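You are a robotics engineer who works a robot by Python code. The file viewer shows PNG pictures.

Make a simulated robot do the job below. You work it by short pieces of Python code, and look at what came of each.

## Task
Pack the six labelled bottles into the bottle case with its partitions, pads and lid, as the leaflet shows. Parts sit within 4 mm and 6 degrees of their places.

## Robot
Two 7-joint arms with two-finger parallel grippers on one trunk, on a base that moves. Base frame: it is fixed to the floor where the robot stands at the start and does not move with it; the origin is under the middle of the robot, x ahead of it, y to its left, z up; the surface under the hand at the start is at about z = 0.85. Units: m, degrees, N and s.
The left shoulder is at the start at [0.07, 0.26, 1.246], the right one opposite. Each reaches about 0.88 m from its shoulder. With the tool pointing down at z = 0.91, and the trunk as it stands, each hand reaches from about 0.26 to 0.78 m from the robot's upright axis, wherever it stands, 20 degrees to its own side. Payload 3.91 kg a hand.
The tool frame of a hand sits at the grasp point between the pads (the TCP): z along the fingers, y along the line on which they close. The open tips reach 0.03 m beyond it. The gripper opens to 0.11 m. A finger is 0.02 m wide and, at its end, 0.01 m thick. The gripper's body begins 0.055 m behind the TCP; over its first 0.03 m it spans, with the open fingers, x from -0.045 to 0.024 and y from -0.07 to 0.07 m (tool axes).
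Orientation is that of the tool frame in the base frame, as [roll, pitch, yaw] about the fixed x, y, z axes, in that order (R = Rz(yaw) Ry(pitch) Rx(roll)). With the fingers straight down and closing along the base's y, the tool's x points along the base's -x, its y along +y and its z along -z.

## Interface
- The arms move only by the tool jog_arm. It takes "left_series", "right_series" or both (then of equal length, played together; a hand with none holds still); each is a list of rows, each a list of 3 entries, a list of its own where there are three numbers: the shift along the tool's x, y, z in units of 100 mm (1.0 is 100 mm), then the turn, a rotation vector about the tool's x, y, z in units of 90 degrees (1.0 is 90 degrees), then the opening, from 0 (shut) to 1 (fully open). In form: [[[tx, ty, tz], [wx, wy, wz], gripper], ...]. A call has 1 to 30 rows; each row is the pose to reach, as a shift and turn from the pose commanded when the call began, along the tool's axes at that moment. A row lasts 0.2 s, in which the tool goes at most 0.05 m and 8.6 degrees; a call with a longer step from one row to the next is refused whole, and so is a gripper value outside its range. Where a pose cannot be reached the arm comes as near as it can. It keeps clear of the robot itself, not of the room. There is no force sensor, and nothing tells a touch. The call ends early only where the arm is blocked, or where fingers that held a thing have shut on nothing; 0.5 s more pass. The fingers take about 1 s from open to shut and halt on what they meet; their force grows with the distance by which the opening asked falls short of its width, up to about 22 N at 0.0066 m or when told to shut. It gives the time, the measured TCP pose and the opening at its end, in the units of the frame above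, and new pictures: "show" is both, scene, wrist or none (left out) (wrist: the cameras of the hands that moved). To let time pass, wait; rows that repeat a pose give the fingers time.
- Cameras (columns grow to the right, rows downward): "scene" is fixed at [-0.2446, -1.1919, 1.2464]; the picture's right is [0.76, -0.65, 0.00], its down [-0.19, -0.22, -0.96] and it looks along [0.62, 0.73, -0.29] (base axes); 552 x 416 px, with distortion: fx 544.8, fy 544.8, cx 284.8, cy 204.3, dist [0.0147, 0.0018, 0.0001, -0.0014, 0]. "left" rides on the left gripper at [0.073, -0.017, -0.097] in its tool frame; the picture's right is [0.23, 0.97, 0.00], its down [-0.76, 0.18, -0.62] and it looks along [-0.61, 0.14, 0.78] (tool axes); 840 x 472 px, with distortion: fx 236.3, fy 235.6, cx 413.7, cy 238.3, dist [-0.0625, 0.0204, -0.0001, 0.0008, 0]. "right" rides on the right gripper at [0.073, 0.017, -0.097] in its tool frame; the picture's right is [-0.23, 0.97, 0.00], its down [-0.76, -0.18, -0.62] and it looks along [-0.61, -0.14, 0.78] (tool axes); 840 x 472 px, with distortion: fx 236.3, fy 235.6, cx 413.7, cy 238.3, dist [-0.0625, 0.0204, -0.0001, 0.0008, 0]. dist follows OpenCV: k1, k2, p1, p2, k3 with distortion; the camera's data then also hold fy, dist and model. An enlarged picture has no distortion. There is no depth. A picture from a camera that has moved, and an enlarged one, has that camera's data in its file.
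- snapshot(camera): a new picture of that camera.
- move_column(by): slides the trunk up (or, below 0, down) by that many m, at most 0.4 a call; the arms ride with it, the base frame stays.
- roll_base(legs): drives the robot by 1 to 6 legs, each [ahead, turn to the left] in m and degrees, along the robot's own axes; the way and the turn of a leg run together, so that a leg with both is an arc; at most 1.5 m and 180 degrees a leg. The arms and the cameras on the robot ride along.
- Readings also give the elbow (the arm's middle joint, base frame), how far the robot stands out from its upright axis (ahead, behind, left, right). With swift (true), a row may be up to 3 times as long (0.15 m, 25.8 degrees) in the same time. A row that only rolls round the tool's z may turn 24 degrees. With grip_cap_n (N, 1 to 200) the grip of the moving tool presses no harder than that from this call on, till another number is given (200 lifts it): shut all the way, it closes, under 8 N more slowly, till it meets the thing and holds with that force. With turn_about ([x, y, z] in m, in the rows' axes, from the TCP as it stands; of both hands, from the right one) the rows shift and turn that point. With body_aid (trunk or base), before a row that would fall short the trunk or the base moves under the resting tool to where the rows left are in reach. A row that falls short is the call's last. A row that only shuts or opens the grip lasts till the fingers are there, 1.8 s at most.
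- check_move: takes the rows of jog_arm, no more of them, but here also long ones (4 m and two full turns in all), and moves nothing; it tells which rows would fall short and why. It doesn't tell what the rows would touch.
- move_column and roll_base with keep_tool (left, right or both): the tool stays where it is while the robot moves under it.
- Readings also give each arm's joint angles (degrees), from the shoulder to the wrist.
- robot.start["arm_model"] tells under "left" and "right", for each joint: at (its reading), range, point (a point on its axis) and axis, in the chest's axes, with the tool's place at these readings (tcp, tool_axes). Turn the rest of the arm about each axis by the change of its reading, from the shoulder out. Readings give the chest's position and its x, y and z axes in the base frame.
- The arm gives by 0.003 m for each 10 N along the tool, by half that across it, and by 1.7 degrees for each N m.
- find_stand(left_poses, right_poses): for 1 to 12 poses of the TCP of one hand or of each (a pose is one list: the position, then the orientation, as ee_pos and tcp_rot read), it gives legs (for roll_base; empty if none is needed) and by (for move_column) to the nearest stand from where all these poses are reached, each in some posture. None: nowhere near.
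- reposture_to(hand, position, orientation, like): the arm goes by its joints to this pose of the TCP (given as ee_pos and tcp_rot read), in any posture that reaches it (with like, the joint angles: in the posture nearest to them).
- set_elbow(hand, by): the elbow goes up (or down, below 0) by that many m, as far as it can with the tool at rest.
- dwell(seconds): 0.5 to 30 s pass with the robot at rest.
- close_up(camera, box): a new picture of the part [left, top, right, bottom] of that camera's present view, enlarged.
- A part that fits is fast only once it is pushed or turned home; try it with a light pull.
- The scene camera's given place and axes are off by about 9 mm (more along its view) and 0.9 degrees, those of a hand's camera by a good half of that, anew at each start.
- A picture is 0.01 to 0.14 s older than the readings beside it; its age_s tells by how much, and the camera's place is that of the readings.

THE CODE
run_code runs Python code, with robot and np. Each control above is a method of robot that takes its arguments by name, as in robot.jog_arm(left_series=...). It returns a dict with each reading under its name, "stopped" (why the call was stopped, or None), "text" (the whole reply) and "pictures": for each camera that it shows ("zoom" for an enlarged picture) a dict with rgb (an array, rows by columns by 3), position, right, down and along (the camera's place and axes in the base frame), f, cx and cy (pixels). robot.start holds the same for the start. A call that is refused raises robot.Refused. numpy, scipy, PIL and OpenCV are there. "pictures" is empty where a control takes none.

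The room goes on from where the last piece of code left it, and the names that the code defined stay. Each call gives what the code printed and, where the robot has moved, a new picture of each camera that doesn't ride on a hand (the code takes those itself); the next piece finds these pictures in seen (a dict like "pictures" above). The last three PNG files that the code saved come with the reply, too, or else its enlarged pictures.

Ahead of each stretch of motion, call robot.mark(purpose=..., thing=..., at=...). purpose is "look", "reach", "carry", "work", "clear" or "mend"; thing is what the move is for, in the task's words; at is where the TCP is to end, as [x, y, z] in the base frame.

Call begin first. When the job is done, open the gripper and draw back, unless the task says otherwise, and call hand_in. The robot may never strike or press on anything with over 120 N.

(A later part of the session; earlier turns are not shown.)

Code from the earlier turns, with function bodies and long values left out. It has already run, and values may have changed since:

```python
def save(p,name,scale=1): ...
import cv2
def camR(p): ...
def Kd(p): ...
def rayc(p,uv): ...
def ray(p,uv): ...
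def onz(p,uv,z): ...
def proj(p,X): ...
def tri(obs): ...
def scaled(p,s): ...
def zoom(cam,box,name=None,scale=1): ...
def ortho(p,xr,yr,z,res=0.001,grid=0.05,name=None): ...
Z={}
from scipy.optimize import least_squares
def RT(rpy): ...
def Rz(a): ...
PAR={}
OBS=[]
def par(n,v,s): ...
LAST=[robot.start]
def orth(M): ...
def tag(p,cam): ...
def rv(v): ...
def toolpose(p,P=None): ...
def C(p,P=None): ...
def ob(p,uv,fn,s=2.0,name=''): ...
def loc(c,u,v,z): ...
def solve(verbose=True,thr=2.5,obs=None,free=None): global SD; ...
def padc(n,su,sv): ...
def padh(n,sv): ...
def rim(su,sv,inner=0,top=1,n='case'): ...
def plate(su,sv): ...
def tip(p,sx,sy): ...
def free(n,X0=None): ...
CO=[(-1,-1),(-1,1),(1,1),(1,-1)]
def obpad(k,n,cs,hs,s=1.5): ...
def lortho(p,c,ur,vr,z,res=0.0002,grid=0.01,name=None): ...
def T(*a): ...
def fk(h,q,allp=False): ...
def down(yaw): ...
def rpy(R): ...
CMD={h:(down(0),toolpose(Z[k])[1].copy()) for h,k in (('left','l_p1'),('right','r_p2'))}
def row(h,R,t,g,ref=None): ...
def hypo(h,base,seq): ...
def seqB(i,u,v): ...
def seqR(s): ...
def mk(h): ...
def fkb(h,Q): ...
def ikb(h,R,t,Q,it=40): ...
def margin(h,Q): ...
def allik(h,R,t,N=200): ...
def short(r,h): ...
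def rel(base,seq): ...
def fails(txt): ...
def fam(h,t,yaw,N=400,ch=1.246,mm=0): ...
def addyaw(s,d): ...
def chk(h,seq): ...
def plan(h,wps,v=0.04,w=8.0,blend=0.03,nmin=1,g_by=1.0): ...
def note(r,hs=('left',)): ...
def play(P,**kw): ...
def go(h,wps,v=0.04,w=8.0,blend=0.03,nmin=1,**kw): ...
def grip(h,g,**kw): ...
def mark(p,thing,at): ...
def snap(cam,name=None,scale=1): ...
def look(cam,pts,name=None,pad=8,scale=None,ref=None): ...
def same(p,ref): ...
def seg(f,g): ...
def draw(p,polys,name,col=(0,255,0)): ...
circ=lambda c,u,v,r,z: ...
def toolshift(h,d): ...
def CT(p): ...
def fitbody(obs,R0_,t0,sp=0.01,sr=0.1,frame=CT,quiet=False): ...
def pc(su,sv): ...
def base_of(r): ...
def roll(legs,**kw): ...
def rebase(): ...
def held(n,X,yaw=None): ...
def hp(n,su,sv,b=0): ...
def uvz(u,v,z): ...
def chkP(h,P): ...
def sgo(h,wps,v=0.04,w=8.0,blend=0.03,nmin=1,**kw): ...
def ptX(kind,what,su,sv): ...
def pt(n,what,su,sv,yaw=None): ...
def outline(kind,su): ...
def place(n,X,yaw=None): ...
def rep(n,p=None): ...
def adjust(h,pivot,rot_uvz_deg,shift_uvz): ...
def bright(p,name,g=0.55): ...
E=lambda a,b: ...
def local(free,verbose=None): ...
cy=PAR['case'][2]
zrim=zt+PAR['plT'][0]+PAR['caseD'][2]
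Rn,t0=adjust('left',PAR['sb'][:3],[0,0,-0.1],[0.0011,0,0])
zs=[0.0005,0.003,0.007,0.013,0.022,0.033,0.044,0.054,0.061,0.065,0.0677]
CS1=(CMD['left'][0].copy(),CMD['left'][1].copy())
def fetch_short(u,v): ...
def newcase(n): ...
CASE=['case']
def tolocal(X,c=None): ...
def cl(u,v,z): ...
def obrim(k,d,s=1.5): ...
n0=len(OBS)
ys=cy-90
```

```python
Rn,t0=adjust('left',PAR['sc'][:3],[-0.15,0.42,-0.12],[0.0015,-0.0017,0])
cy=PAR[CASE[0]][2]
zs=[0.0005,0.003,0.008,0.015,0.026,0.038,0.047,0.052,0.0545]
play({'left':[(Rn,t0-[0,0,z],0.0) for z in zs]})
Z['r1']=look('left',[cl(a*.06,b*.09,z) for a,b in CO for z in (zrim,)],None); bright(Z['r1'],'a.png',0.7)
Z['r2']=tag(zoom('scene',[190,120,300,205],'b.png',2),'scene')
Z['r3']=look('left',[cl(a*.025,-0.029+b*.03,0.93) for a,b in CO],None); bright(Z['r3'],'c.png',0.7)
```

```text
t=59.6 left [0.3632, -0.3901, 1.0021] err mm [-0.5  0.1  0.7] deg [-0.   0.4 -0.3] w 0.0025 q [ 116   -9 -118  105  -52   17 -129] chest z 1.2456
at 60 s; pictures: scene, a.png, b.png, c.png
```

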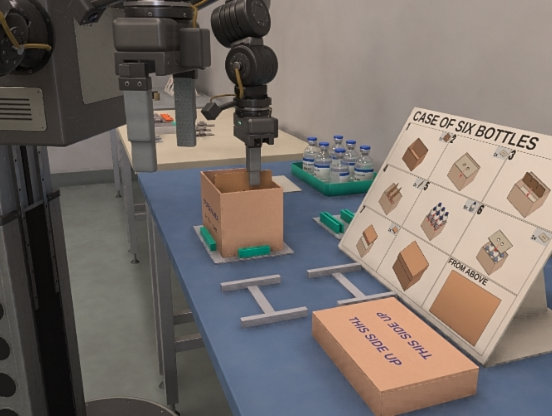

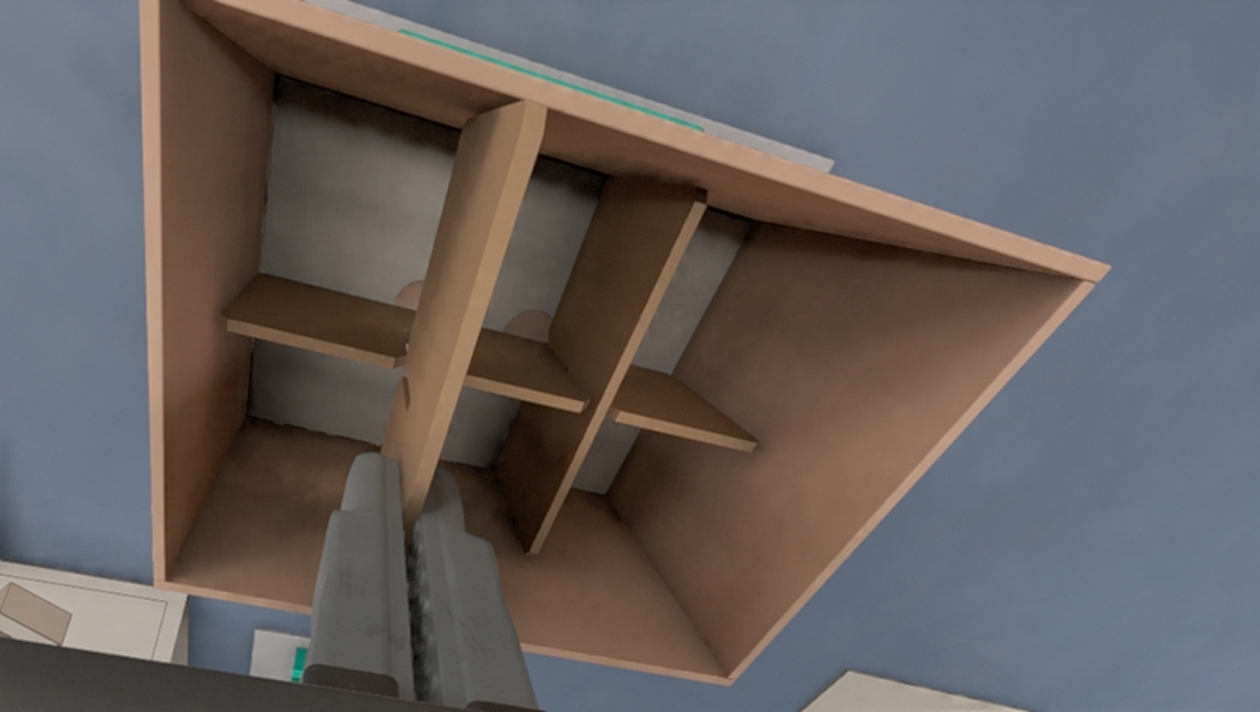

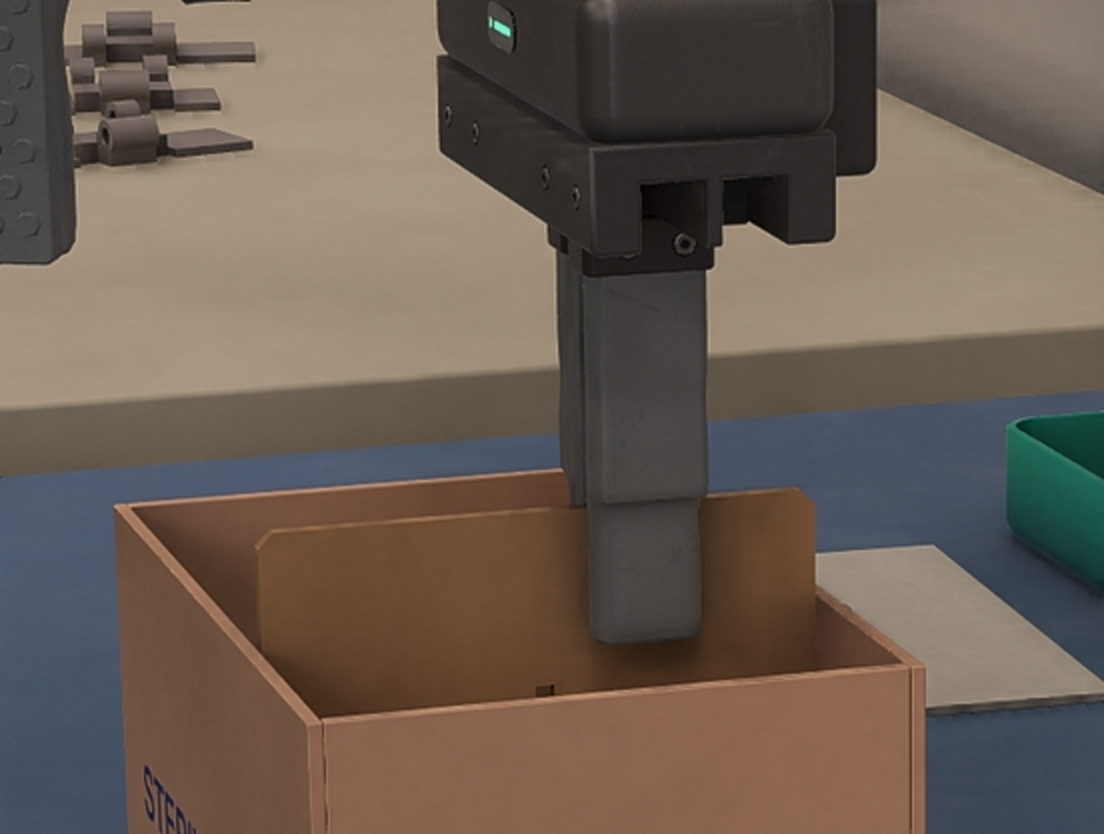

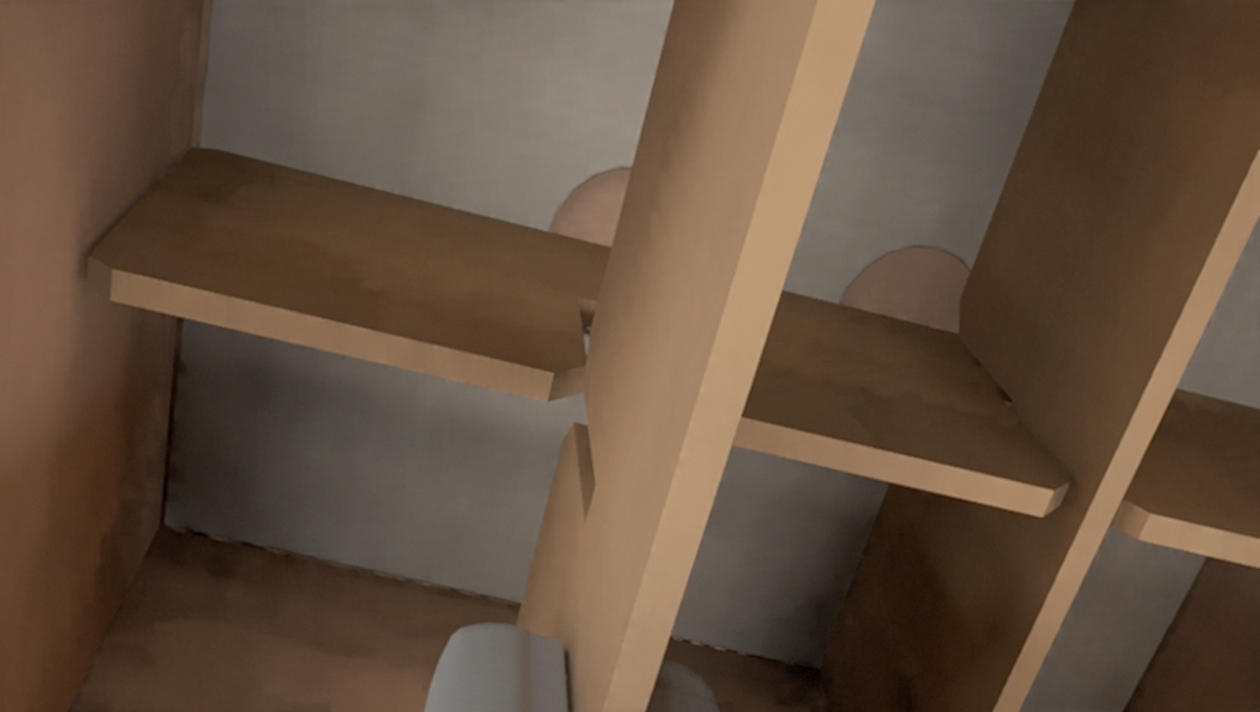

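```python
n0=len(OBS); newcase('case3'); ys=cy-90
obrim('r1',{(-1,1):(1111,266),(1,1):(729,686),(1,-1):(154,587),(-1,1,1):(1083,280),(1,1,1):(726,677),(1,-1,1):(166,580)})
obrim('r2',{(-1,1):(114,506),(-1,-1):(307,726),(1,-1):(925,666),(-1,1,1):(130,508),(-1,-1,1):(320,718),(1,-1,1):(904,662)})
par('sd',np.r_[cl(0,-0.0287,0.926),0,0,0],[.005,.005,.003,.02,.02,.03])
for w,su,sv,uv in [('top',1,-1,(273,533)),('topc',1,-1,(258,550)),('topc',1,1,(815,506)),('top',1,1,(801,491))]:
    ob('r2',uv,pt('sd',w,su,sv,ys),1.5,w)
for w,su,sv,uv in [('top',1,-1,(521,127)),('top',-1,-1,(544,132)),('topc',1,-1,(525,99)),('topc',-1,-1,(547,105)),('botc',1,-1,(467,118))]:
    ob('r1',uv,pt('sd',w,su,sv,ys),2,w)
ob('r3',[(814,2),(603,708)],seg(pt('sd','top',1,-1,ys),pt('sd','top',1,1,ys))); ob('r3',[(876,2),(670,636)],seg(pt('sd','top',-1,-1,ys),pt('sd','top',-1,1,ys))); ob('r3',[(674,2),(517,618)],seg(pt('sd','bot',1,-1,ys),pt('sd','bot',1,1,ys)))
par('lg5',np.r_[cl(0,0,0.860),0,0,0],[.005,.005,.0003,.002,.002,.03])
for w,su,sv,uv in [('so',1,-1,(549,401)),('so',-1,-1,(555,372)),('si',1,1,(1042,517)),('si',-1,1,(1052,491)),('so',1,1,(1137,539)),('top',1,-1,(110,301)),('top',-1,-1,(112,269))]:
    ob('r3',uv,pt('lg5',w,su,sv),2,w)
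ob('r3',[(215,150),(609,248),(783,292)],seg(pt('lg5','bot',-1,-1),pt('lg5','bot',-1,1)))
ob('r1',(835,160),plate(-1,1)); ob('r1',(256,630),free('rk1')); ob('r1',(848,672),padc('p2',-1,-1))
solve(verbose=['case3'],free=['case3','sd','lg5',Z['r1']['stop']],obs=OBS[n0:])
print('case yaw change',PAR['case3'][2]-cy); rep('lg5'); rep('sd','r1'); print('slot',tolocal(place('lg5',np.array([0,-0.0288,0]))))
```

```text
rms 0.5044692083422359
case3 [  0.3565  -0.3554 -21.2365] +- [0.0002 0.0003 0.0676]
case yaw change 0.25403721209907815
lg5 uvz [0.0003 0.0001 0.8602] rot about u,v,z [-0.0168 -0.0093  0.5287]
sd uvz [ 0.0006 -0.03    0.927 ] rot about u,v,z [-0.0021  0.2834  0.0461]
tool [ 0.0198 -0.03    1.0018] cmd [ 0.0193 -0.0299  1.0014] tool rot vs cmd [-0.1244  0.1964 -0.3223] yaw 158.51674522038132 in tool [ 0.0189 -0.0001  0.0748]
slot [ 0.0005 -0.0287  0.8602]
at 60 s; pictures: none, as the robot has not moved
```

```python
Rn,t0=adjust('left',PAR['sd'][:3]+[0,0,.03],[0,-0.2,0.3],[-0.0004,0.0012,0])
cy=PAR[CASE[0]][2]
mark('work','short partition',t0-[0,0,0.0677])
zs=[0.0003,0.003,0.007,0.013,0.022,0.033,0.044,0.054,0.061,0.065,0.0678]
play({'left':[(Rn,t0-[0,0,z],0.0) for z in zs]})
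Z['s1']=tag(zoom('left',[200,0,760,320],None,1.5),'left'); bright(Z['s1'],'a.png',0.7)
Z['s2']=tag(zoom('scene',[290,125,382,194],'b.png',2),'scene')
```

```text
t=62.1 left [0.3638, -0.3873, 0.9351] err mm [0.1 1.5 1.5] deg [-0.2  0.3 -0.1] w 0.0025 q [ 108  -11 -123  103  -51    9 -130] chest z 1.2458
at 62 s; pictures: scene, a.png, b.png
```

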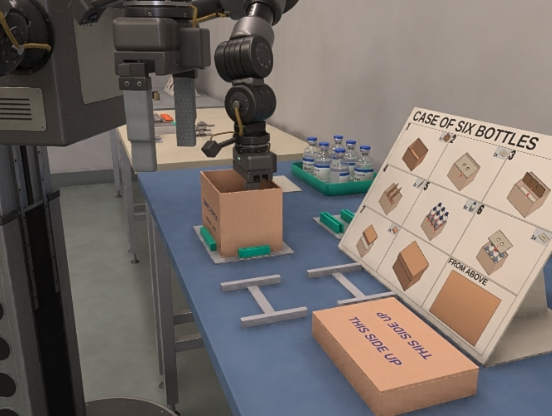

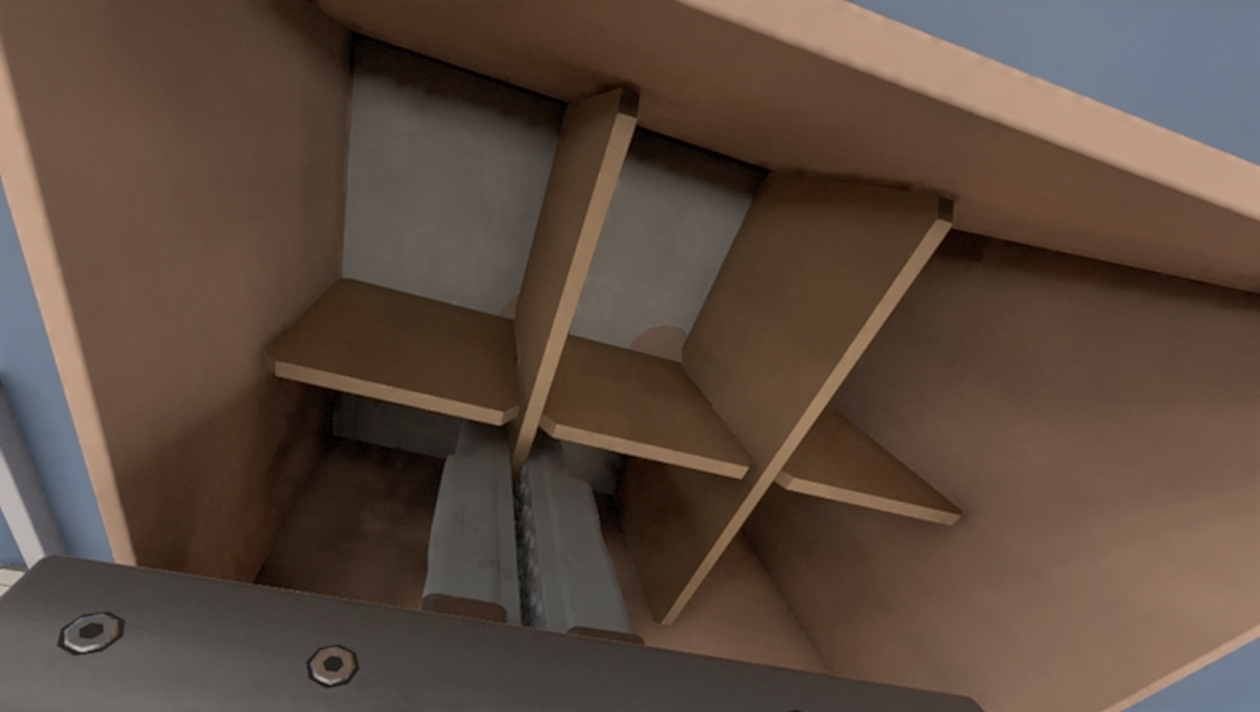

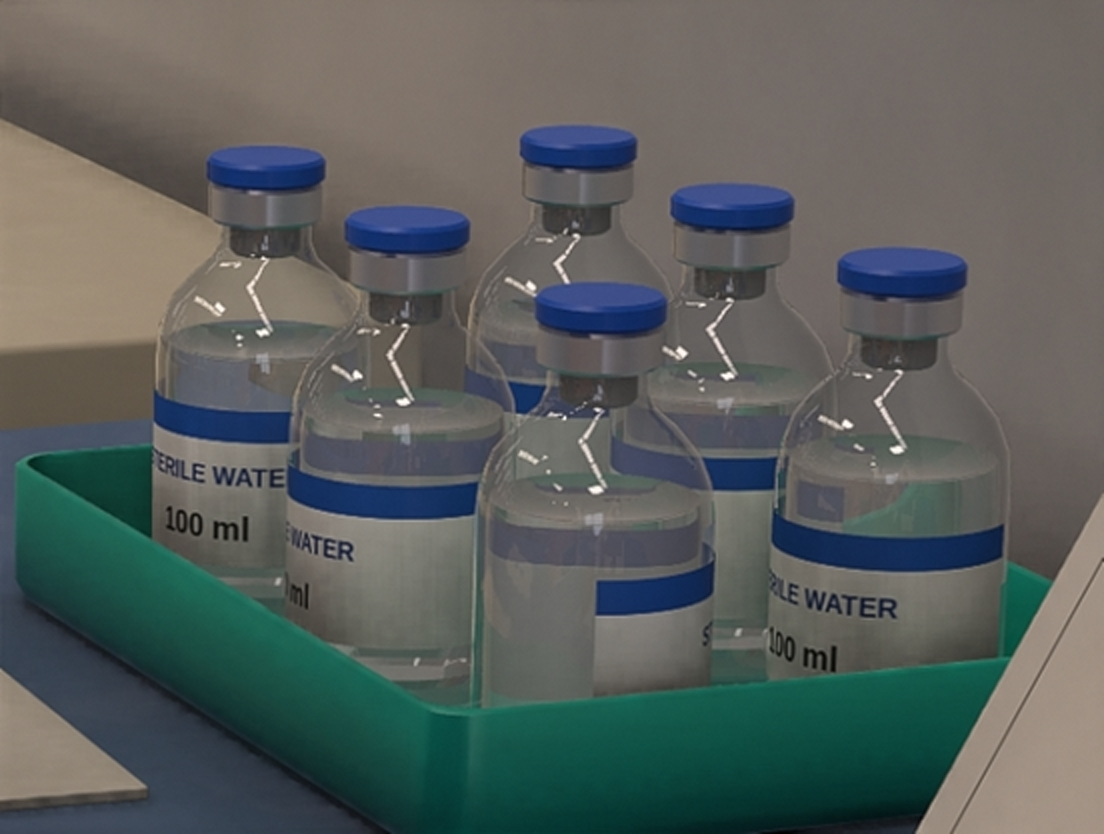

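```python
capuv=[(266,156),(407,218),(602,295),(578,136),(733,195),(902,260)]
print(T('r_p2',(730,561),'s2',capuv[0]),T('r_p2',(575,545),'s2',capuv[1],'l_wide',(779,640)),T('r_p2',(610,657),'s2',capuv[3]))
capz=0.962
BOT=[onz(C(Z['s2']),uv,capz)[0] for uv in capuv]; print(tolocal(np.array(BOT)))
mark('clear','short partition',cl(0.0185,-0.029,1.025))
grip('left',0.02/0.11)
go('left',[(CMD['left'][1]+[0,0,0.09],)],v=0.03)
Z['t1']=look('left',[cl(a*.06,b*.09,z) for a,b in CO for z in (zrim,)],None); bright(Z['t1'],'a.png',0.7)
b=BOT[2]
mark('reach','bottle',b+[0,0,0.015])
sgo('left',[(b+[0,0,0.07],cy+90,0.05/0.11),(b+[0,0,0.045],)],v=0.04)
Z['t2']=look('left',[b+[a*.05,c*.05,z] for a,c in CO for z in (0,-0.11)],'b.png')
Z['t3']=tag(zoom('scene',[290,125,382,194],'c.png',2),'scene')
Z['t4']=tag(zoom('scene',[190,120,300,205],None,2),'scene')
```

```text
(array([ 0.8151, -0.0812,  0.9647]), [0.0002, 0.0002]) (array([ 0.7906, -0.1526,  0.9621]), [0.0008, 0.0013, 0.0008]) (array([ 0.8934, -0.1076,  0.9636]), [0.0007, 0.0007])
[[0.3343 0.4359 0.962 ]
 [0.3344 0.3524 0.962 ]
 [0.3385 0.2578 0.962 ]
 [0.416  0.4351 0.962 ]
 [0.4168 0.3526 0.962 ]
 [0.4173 0.2703 0.962 ]]
t=63.1 left [0.3641, -0.3876, 0.9335] err mm [ 0.4  1.2 -0.1] deg [-0.1  0.3 -0.1] w 0.0197 q [ 108  -11 -123  103  -51    9 -130] chest z 1.2456 
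t=64.6 left [0.3641, -0.3874, 1.0238] err mm [0.4 1.4 0.2] deg [-0.2  0.3 -0.1] w 0.0197 q [ 118   -8 -116  106  -54   18 -128] chest z 1.2456 
t=67.7 left [0.7664, -0.2382, 1.0068] err mm [ 1.  -0.5 -0.2] deg [ 0.3 -0.  -0.1] w 0.049 q [ 112   39 -126   88  -68   18 -105] chest z 1.244
at 68 s; pictures: scene, a.png, b.png, c.png
```

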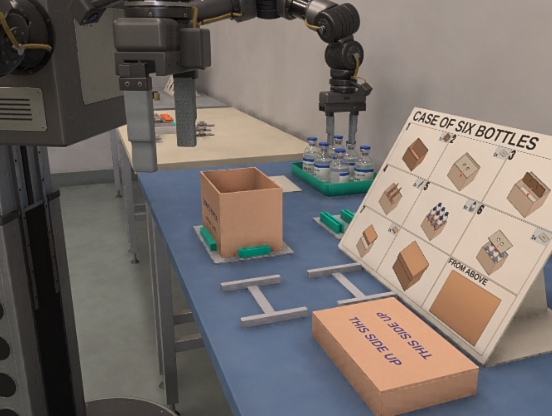

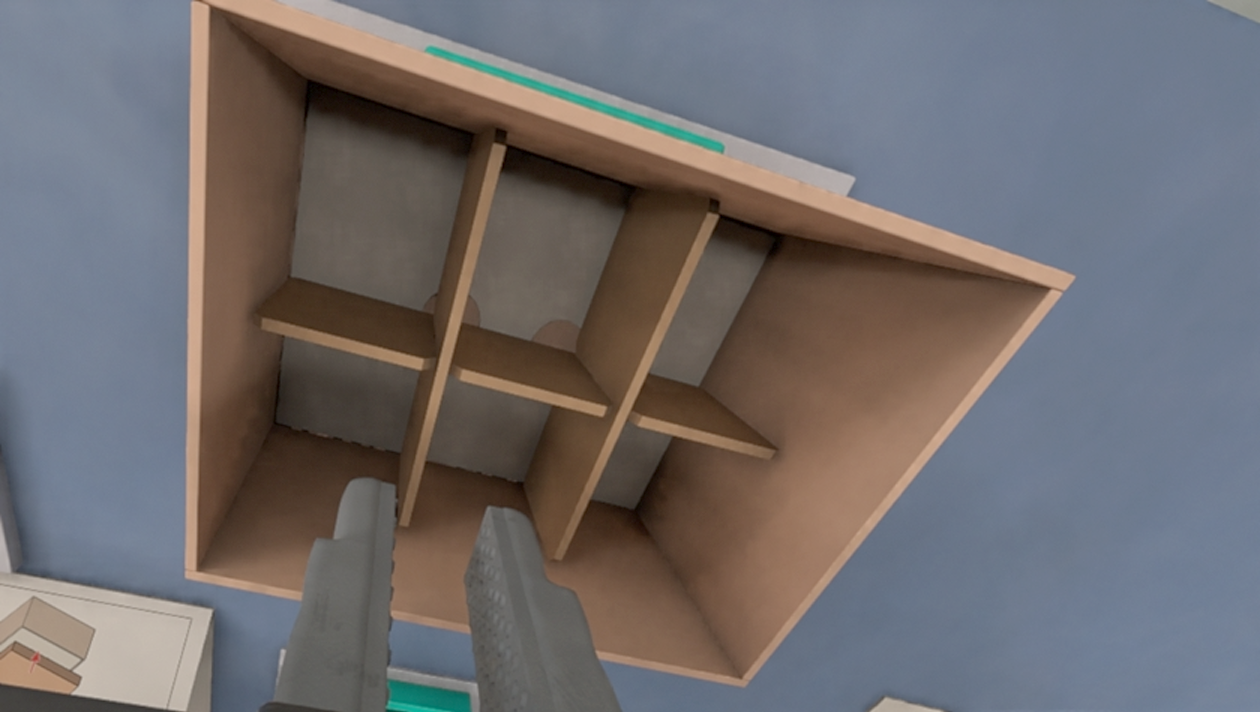

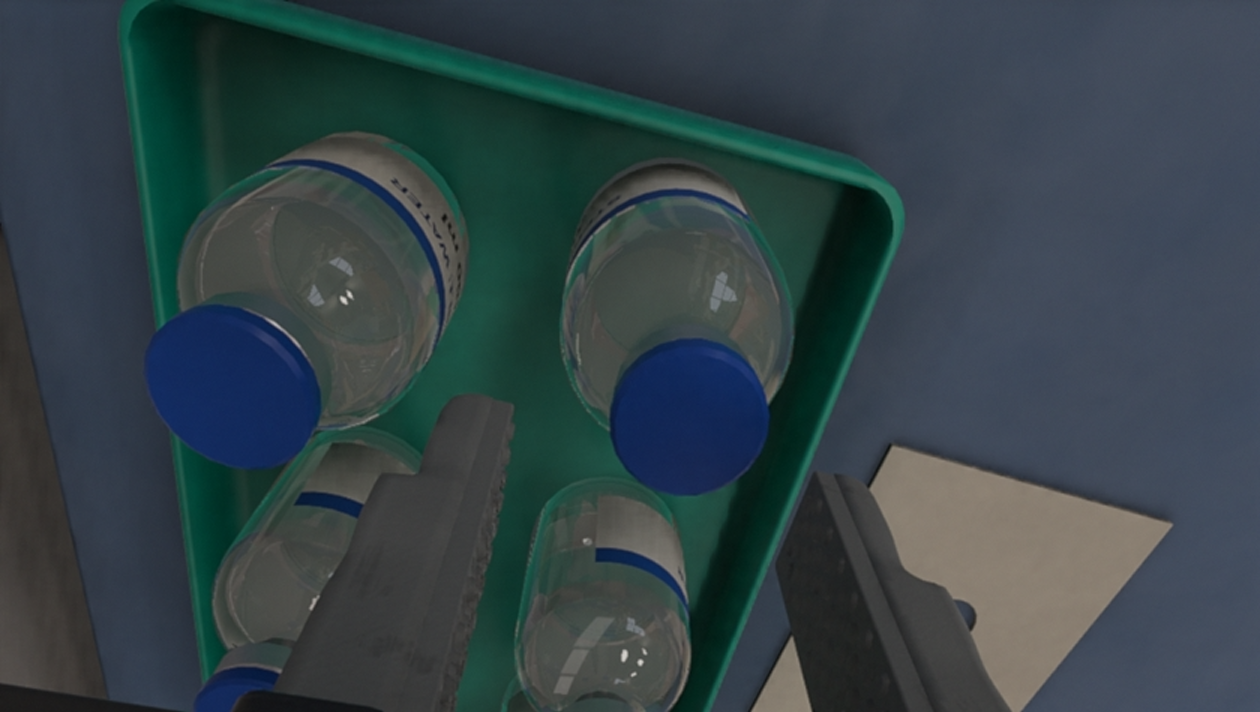

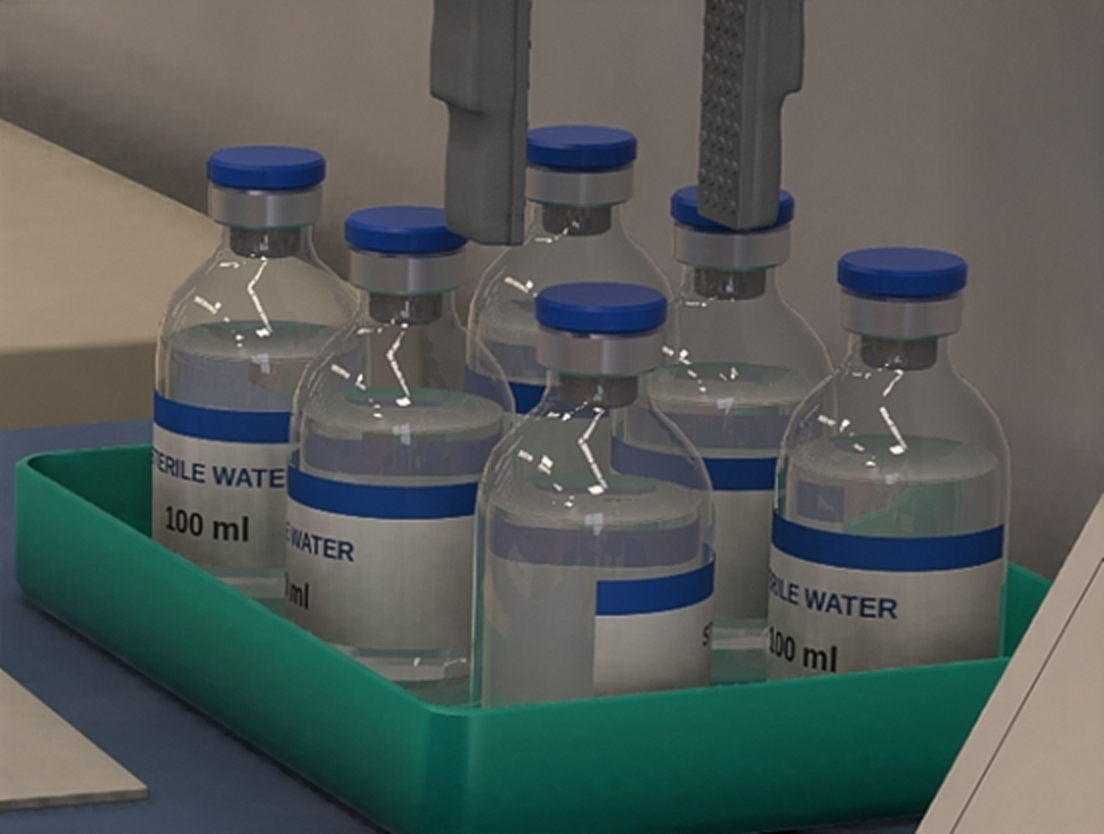

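```python
ANG=np.linspace(0,2*np.pi,48,endpoint=False); DIRS=np.c_[np.cos(ANG),np.sin(ANG)]
def ring(r,z): return np.c_[r*np.cos(ANG),r*np.sin(ANG),np.full(48,z)]
CAP=[0.0142,0.0065]
def capmodel(r=None,h=None):
    r=r or CAP[0]; h=h or CAP[1]; return np.r_[ring(r-0.0012,0),ring(r,-0.0012),ring(r,-h)]
def capblob(p,X):
    im=cv2.GaussianBlur(p['rgb'],(0,0),1).astype(float); s=(im[...,2]-im[...,0]*0.5-im[...,1]*0.5)/(im.sum(2)+30)
    m=(s>0.2).astype(np.uint8); q=C(p); uv=proj(q,X)[0]; rad=p['f']*0.014/np.linalg.norm(X-q['position'])
    k=max(3,int(rad*0.35))|1; m=cv2.morphologyEx(m,cv2.MORPH_OPEN,cv2.getStructuringElement(cv2.MORPH_ELLIPSE,(k,k)))
    n,lab,st,cen=cv2.connectedComponentsWithStats(m); i=1+np.argmin(np.linalg.norm(cen[1:]-uv,axis=1))
    yy,xx=np.nonzero(lab==i); return (np.c_[xx,yy]@DIRS.T).max(0)+0.5
def capfit(pics,X0,freez=False,freer=False):
    B=[(C(p),capblob(p,np.array(X0))) for p in pics]
    def un(x): return np.array([x[0],x[1],x[2] if freez else X0[2]]),(x[3] if freer else CAP[0]),(x[4] if freer else CAP[1])
    def res(x):
        X,r,h=un(x); return np.concatenate([(proj(q,capmodel(r,h)+X)@DIRS.T).max(0)-s for q,s in B])
    r=least_squares(res,np.r_[X0,CAP],x_scale=0.001,loss='soft_l1',f_scale=1.5); X,rr,h=un(r.x)
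    print('cap',X,'r',round(rr,4),'h',round(h,4),'rms px',np.round(np.sqrt(np.mean(r.fun**2)),2)); return X,np.sqrt(np.mean(r.fun**2))
ob('t3',(524,242),tip(Z['t2'],1,1),2,'tip'); ob('t3',(736,229),tip(Z['t2'],1,-1),2,'tip'); ob('t3',(698,214),tip(Z['t2'],-1,-1),2,'tip')
ob('t2',(892,445),padc('p2',1,-1)); ob('t2',(1173,524),padc('p2',-1,-1))
newcase('case4')
obrim('t1',{(-1,1):(1076,277),(1,1):(744,686),(1,-1):(186,578),(-1,1,1):(1050,289),(1,1,1):(741,677),(1,-1,1):(197,571),(-1,-1,1):(210,6)})
solve(verbose=['m_left','m_scene','p2','case4'])
cy=PAR[CASE[0]][2]
for i in (2,5): capfit([Z['t2'],Z['s2']],BOT[i],True,True)
```

```text
rms 0.5785177211681127
  off l_rack:s1top [653. 441.] [-5.668  -1.5939]
m_left [-0.0045  0.0032  0.0084 -0.0023  0.0037  0.0001] +- [0.0002 0.0002 0.0003 0.0008 0.0008 0.0008]
m_scene [-0.0066  0.0032 -0.0001 -0.0056  0.0073  0.0026] +- [0.0009 0.0008 0.0011 0.0006 0.0008 0.0006]
p2 [  0.6762  -0.0756 -23.9372] +- [0.0004 0.0003 0.0993]
case4 [  0.3566  -0.3554 -21.548 ] +- [0.0004 0.0004 0.1023]
cap [ 0.7595 -0.2422  0.9631] r 0.014 h 0.0047 rms px 1.83
cap [ 0.838  -0.2588  0.9629] r 0.0141 h 0.0045 rms px 1.6
at 68 s; pictures: none, as the robot has not moved
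```

```python
CAP[:]=[0.014,0.0047]; capz=0.963
BOT=[onz(C(Z['s2']),uv,capz)[0] for uv in capuv]
for i in (2,5): 
    old=BOT[i].copy(); BOT[i]=capfit([Z['t2']],BOT[i])[0]; print(BOT[i]-old)
zt=PAR['zt'][0]; zrim=zt+PAR['plT'][0]+PAR['caseD'][2]; zpad=PAR['pb'][2]; print(zt,zrim,zpad)
GD=0.0145
def take(i,p,u,v):
    R,t=toolpose(p); tgt=CMD['left'][1]+(BOT[i]+[0,0,GD]-t)
    mark('reach','bottle',tgt)
    go('left',[(tgt+[0,0,0.015],None,0.042/0.11),(tgt,None,0.038/0.11)],v=0.014,blend=0.006)
    grip('left',0.0,grip_cap_n=200)
    if not 0.022<LAST[0]['left_gripper_width']<0.031: raise RuntimeError('grip?')
    mark('carry','bottle',cl(u,v,0.9843))
    hi=zrim+0.11+GD+0.018; d=cl(u,v,0)-tgt; d[2]=0; d/=np.linalg.norm(d)
    sgo('left',[(tgt+[0,0,0.06],),(np.r_[(tgt+0.03*d)[:2],hi],),(cl(u,v,hi),cy+90),(cl(u,v,hi-0.013),)],v=0.033,blend=0.035)
take(2,Z['t2'],0.0287,0.0575)
Z['u1']=tag(zoom('left',[270,0,630,270],None,1.5),'left'); bright(Z['u1'],'a.png',0.7)
Z['u2']=tag(zoom('scene',[180,105,310,205],'b.png',2),'scene')
```

```text
cap [ 0.7594 -0.2421  0.963 ] r 0.014 h 0.0047 rms px 1.13
[-0.0014 -0.0005  0.    ]
cap [ 0.838  -0.2588  0.963 ] r 0.014 h 0.0047 rms px 1.2
[-0.0004 -0.0004  0.    ]
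0.8495696223544893 0.9754484486515135 0.85936658291126
t=68.9 left [0.7598, -0.2427, 0.9787] err mm [ 1.7 -0.9  0.4] deg [ 0.1 -0.  -0.3] w 0.0388 q [ 108   38 -126   89  -66   15 -103] chest z 1.244 
t=69.7 left [0.7596, -0.2439, 0.9787] err mm [ 1.5 -2.1  0.4] deg [ 0.1  0.1 -0.3] w 0.0273 q [ 108   38 -126   89  -66   15 -103] chest z 1.244 
t=73.6 left [0.4042, -0.3126, 1.1064] err mm [-0.2 -0.1  1.5] deg [0.  0.1 0.1] w 0.0273 q [ 124    7 -105  122  -63   24  -36] chest z 1.2454
at 74 s; pictures: scene, a.png, b.png
```

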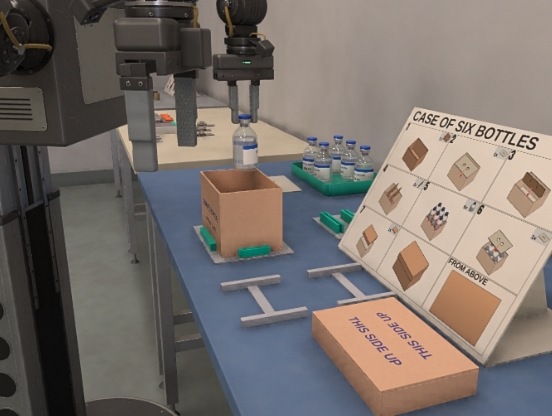

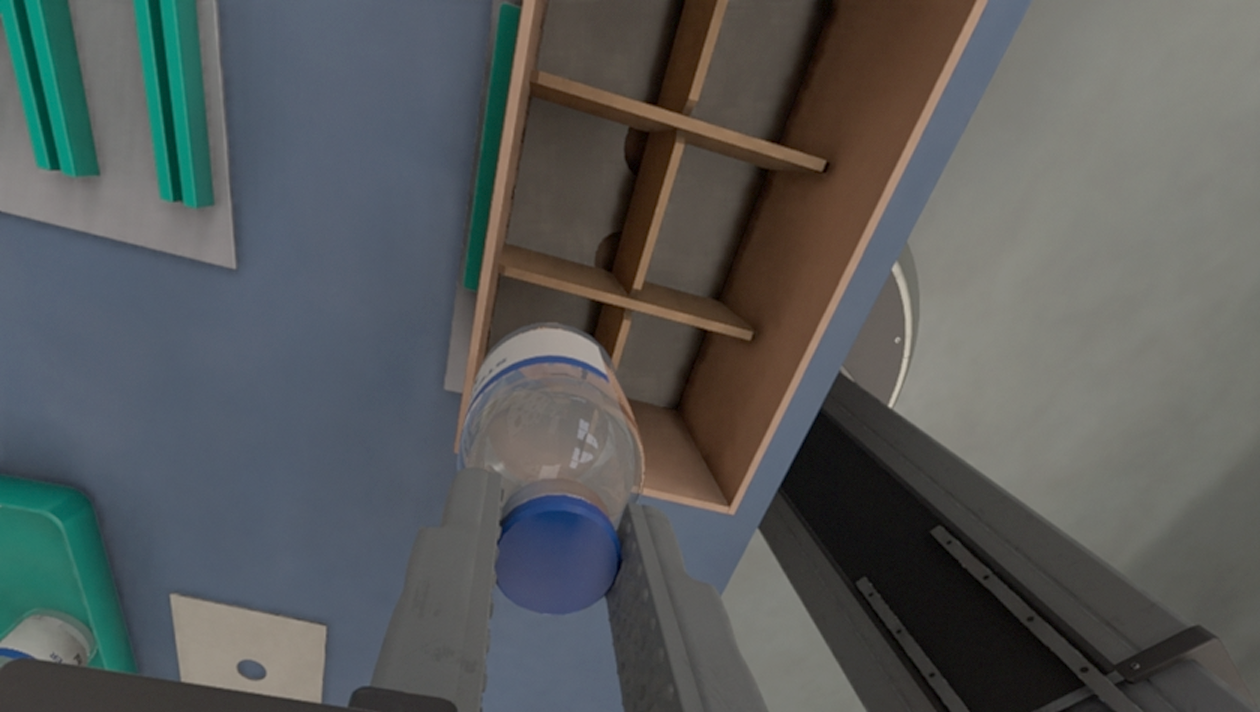

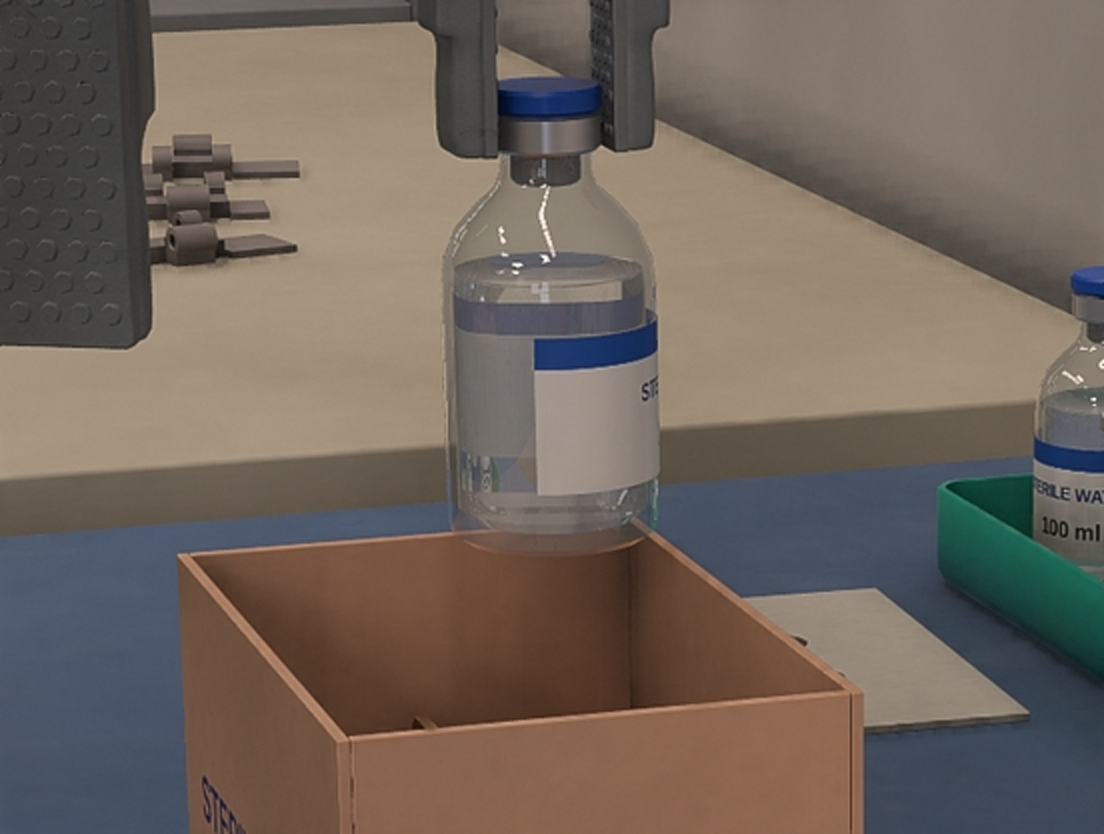

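```python
from scipy.ndimage import map_coordinates
def strips(grid=True):
    L,W,H,w=PAR['caseD']; zg=zpad+0.0702; S=[]
    for s in (1,-1):
        S.append(((s*(W/2-w/2),-L/2+.006,zrim),(s*(W/2-w/2),L/2-.006,zrim),(w/2,0,0)))
        S.append(((-W/2+.006,s*(L/2-w/2),zrim),(W/2-.006,s*(L/2-w/2),zrim),(0,w/2,0)))
        if grid: S.append(((-.048,s*.0288,zg),(.048,s*.0288,zg),(0,.0015,0)))
    if grid: S.append(((0,-.078,zg),(0,.078,zg),(.0015,0,0)))
    return S
def casefit(p,grid=True,sig=(.003,.003,.0007,0.7),quiet=False):
    q=C(p); c0=PAR[CASE[0]].copy(); im=np.log(cv2.GaussianBlur(p['rgb'][...,0].astype(np.float32),(0,0),1.0)+10); H,W=im.shape
    X=[];D=[];N=[]
    for a,b,n in strips(grid):
        a,b,n=map(np.array,(a,b,n))
        for f in np.linspace(0,1,40):
            for s in (1,-1): X.append(a+f*(b-a)+s*n); D.append((b-a)*0.01); N.append(-s*n)
    X,D,N=map(np.array,(X,D,N))
    def W_(Y,x): return Y@Rz(c0[2]+x[3]).T+np.array([c0[0],c0[1],0])+Rz(c0[2])@x[:3]
    x=np.zeros(4); sig=np.array(sig)
    for rng_ in (12,6,3):
        U=proj(q,W_(X,x)); d=proj(q,W_(X+D,x))-U; d/=np.linalg.norm(d,axis=1)[:,None]+1e-9; n=np.c_[-d[:,1],d[:,0]]
        n*=np.sign(((proj(q,W_(X+N,x))-U)*n).sum(1))[:,None]
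        ss=np.arange(-rng_,rng_+.01,.25); Pp=U[:,None]+ss[None,:,None]*n[:,None]
        val=lambda o:map_coordinates(im,[(Pp+o*n[:,None])[...,1],(Pp+o*n[:,None])[...,0]],order=1,mode='nearest')
        g=val(1)-val(-1); k=g.argmax(1); gm=g.max(1)
        ok=(gm>0.05)&(k>0)&(k<len(ss)-1)&(U[:,0]>8)&(U[:,0]<W-8)&(U[:,1]>8)&(U[:,1]<H-8)
        E=U+ss[k][:,None]*n
        r=least_squares(lambda y:np.r_[((proj(q,W_(X[ok],y*sig))-E[ok])*n[ok]).sum(1),y*3],x/sig,loss='cauchy',f_scale=rng_/4); x=r.x*sig
    if not quiet: print('casefit mm',np.round(x[:3]*1000,2),'yaw',round(x[3],2),'inliers',int((np.abs(r.fun[:-4])<1.5).sum()),'of',int(ok.sum()))
    c=np.r_[(np.array([c0[0],c0[1],0])+Rz(c0[2])@x[:3])[:2],c0[2]+x[3]]
    polys=[W_(np.array([np.add(a,n),np.add(b,n),np.subtract(b,n),np.subtract(a,n)]),x) for a,b,n in strips(grid)]
    return c,x[2],polys
def bottlepolys(p,dx=0):
    R,t=toolpose(p); return [(ring(r,GD+z)+[dx,0,0])@R.T+t for r,z in ((.014,.001),(.0255,.059),(.0255,.107))]
c,dz,polys=casefit(Z['u1']); R,t=toolpose(Z['u1']); print('foot in case',tolocal(t+R@[0,0,GD+.11],c),'tcp',tolocal(t,c))
cs,_,polys2=casefit(Z['u2'],False,(.002,.001,.0001,.5)); print('scene',tolocal(t+R@[0,0,GD+.11],cs))
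draw(Z['u1'],polys+bottlepolys(Z['u1']),'a.png'); draw(Z['u2'],polys2+bottlepolys(Z['u1']),'b.png')
```

```text
casefit mm [-0.87  0.09  0.72] yaw 0.07 inliers 298 of 375
foot in case [0.0287 0.0568 0.9818] tcp [0.0289 0.0565 1.1063]
casefit mm [-1.56 -1.61  0.68] yaw -0.04 inliers 271 of 283
scene [0.0293 0.0585 0.9818]
at 74 s; pictures: a.png, b.png
```

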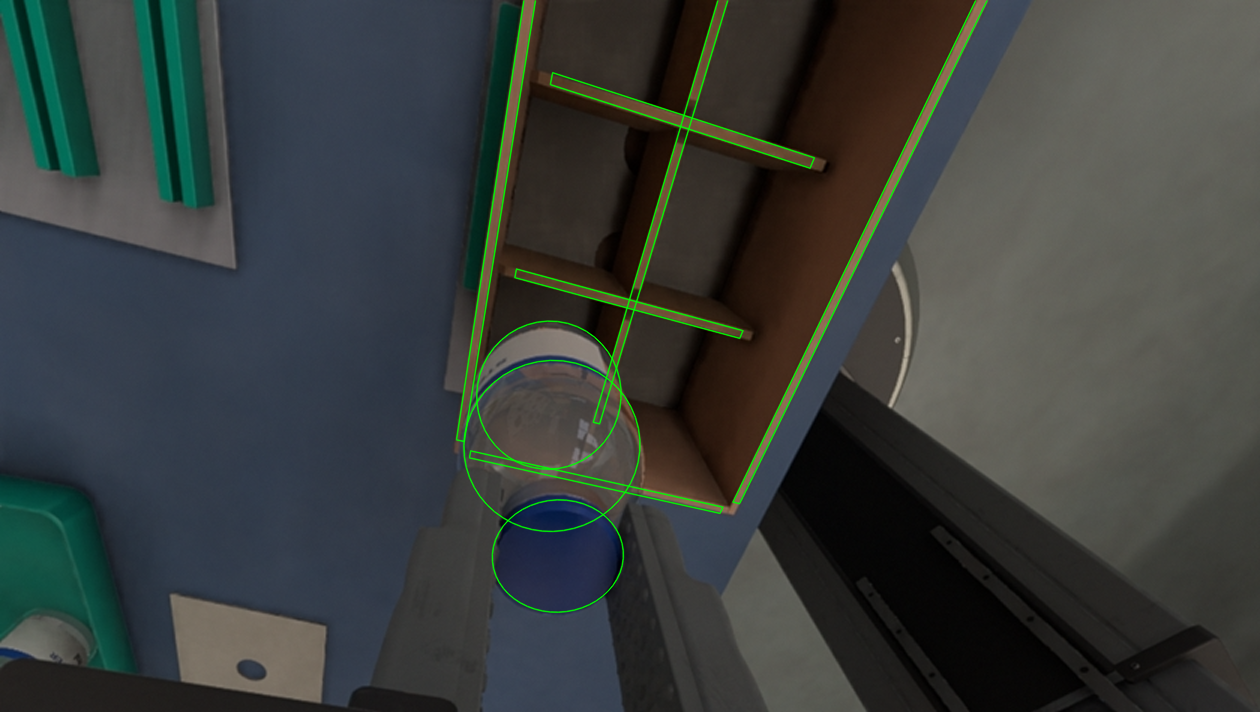

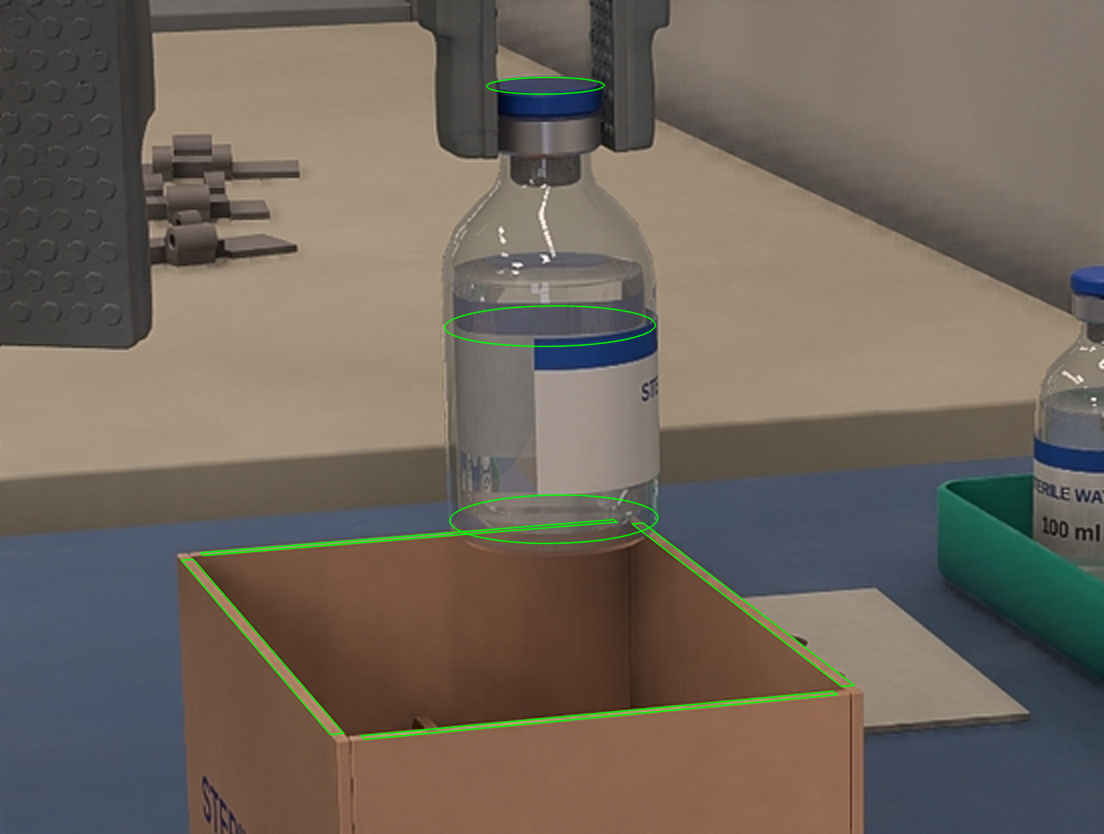

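```python
def lower(p,u,v,c,dz,dx=0):
    R,t=toolpose(p); foot=t+R@[dx,0,GD+.1105]; e=loc(c,u,v,0)-foot; e[2]=0
    D=foot[2]-(zpad+dz); t0=CMD['left'][1]+e; print('shift',e*1000,'down',D)
    zs=np.array([0.001,0.005,0.013,0.026,0.039,0.048,0.055,0.066,0.082,0.098,0.110,0.117,0.120,0.1212])*D/0.1212
    play({'left':[(CMD['left'][0],t0-[0,0,z],0.0) for z in zs]})
lower(Z['u1'],0.0287,0.0575,c,dz)
Z['v1']=tag(zoom('left',[230,0,700,290],None,1.5),'left'); bright(Z['v1'],'a.png',0.7)
Z['v2']=tag(zoom('scene',[190,130,300,210],'b.png',2),'scene')
```

```text
shift [0.2897 0.669  0.    ] down 0.12117772237562996
t=76.6 left [0.4058, -0.3124, 0.9854] err mm [ 1.1 -0.6  1.6] deg [-0.4  0.1 -0.5] w 0.0266 q [ 110    4 -114  122  -61    5  -37] chest z 1.2463
at 77 s; pictures: scene, a.png, b.png
```

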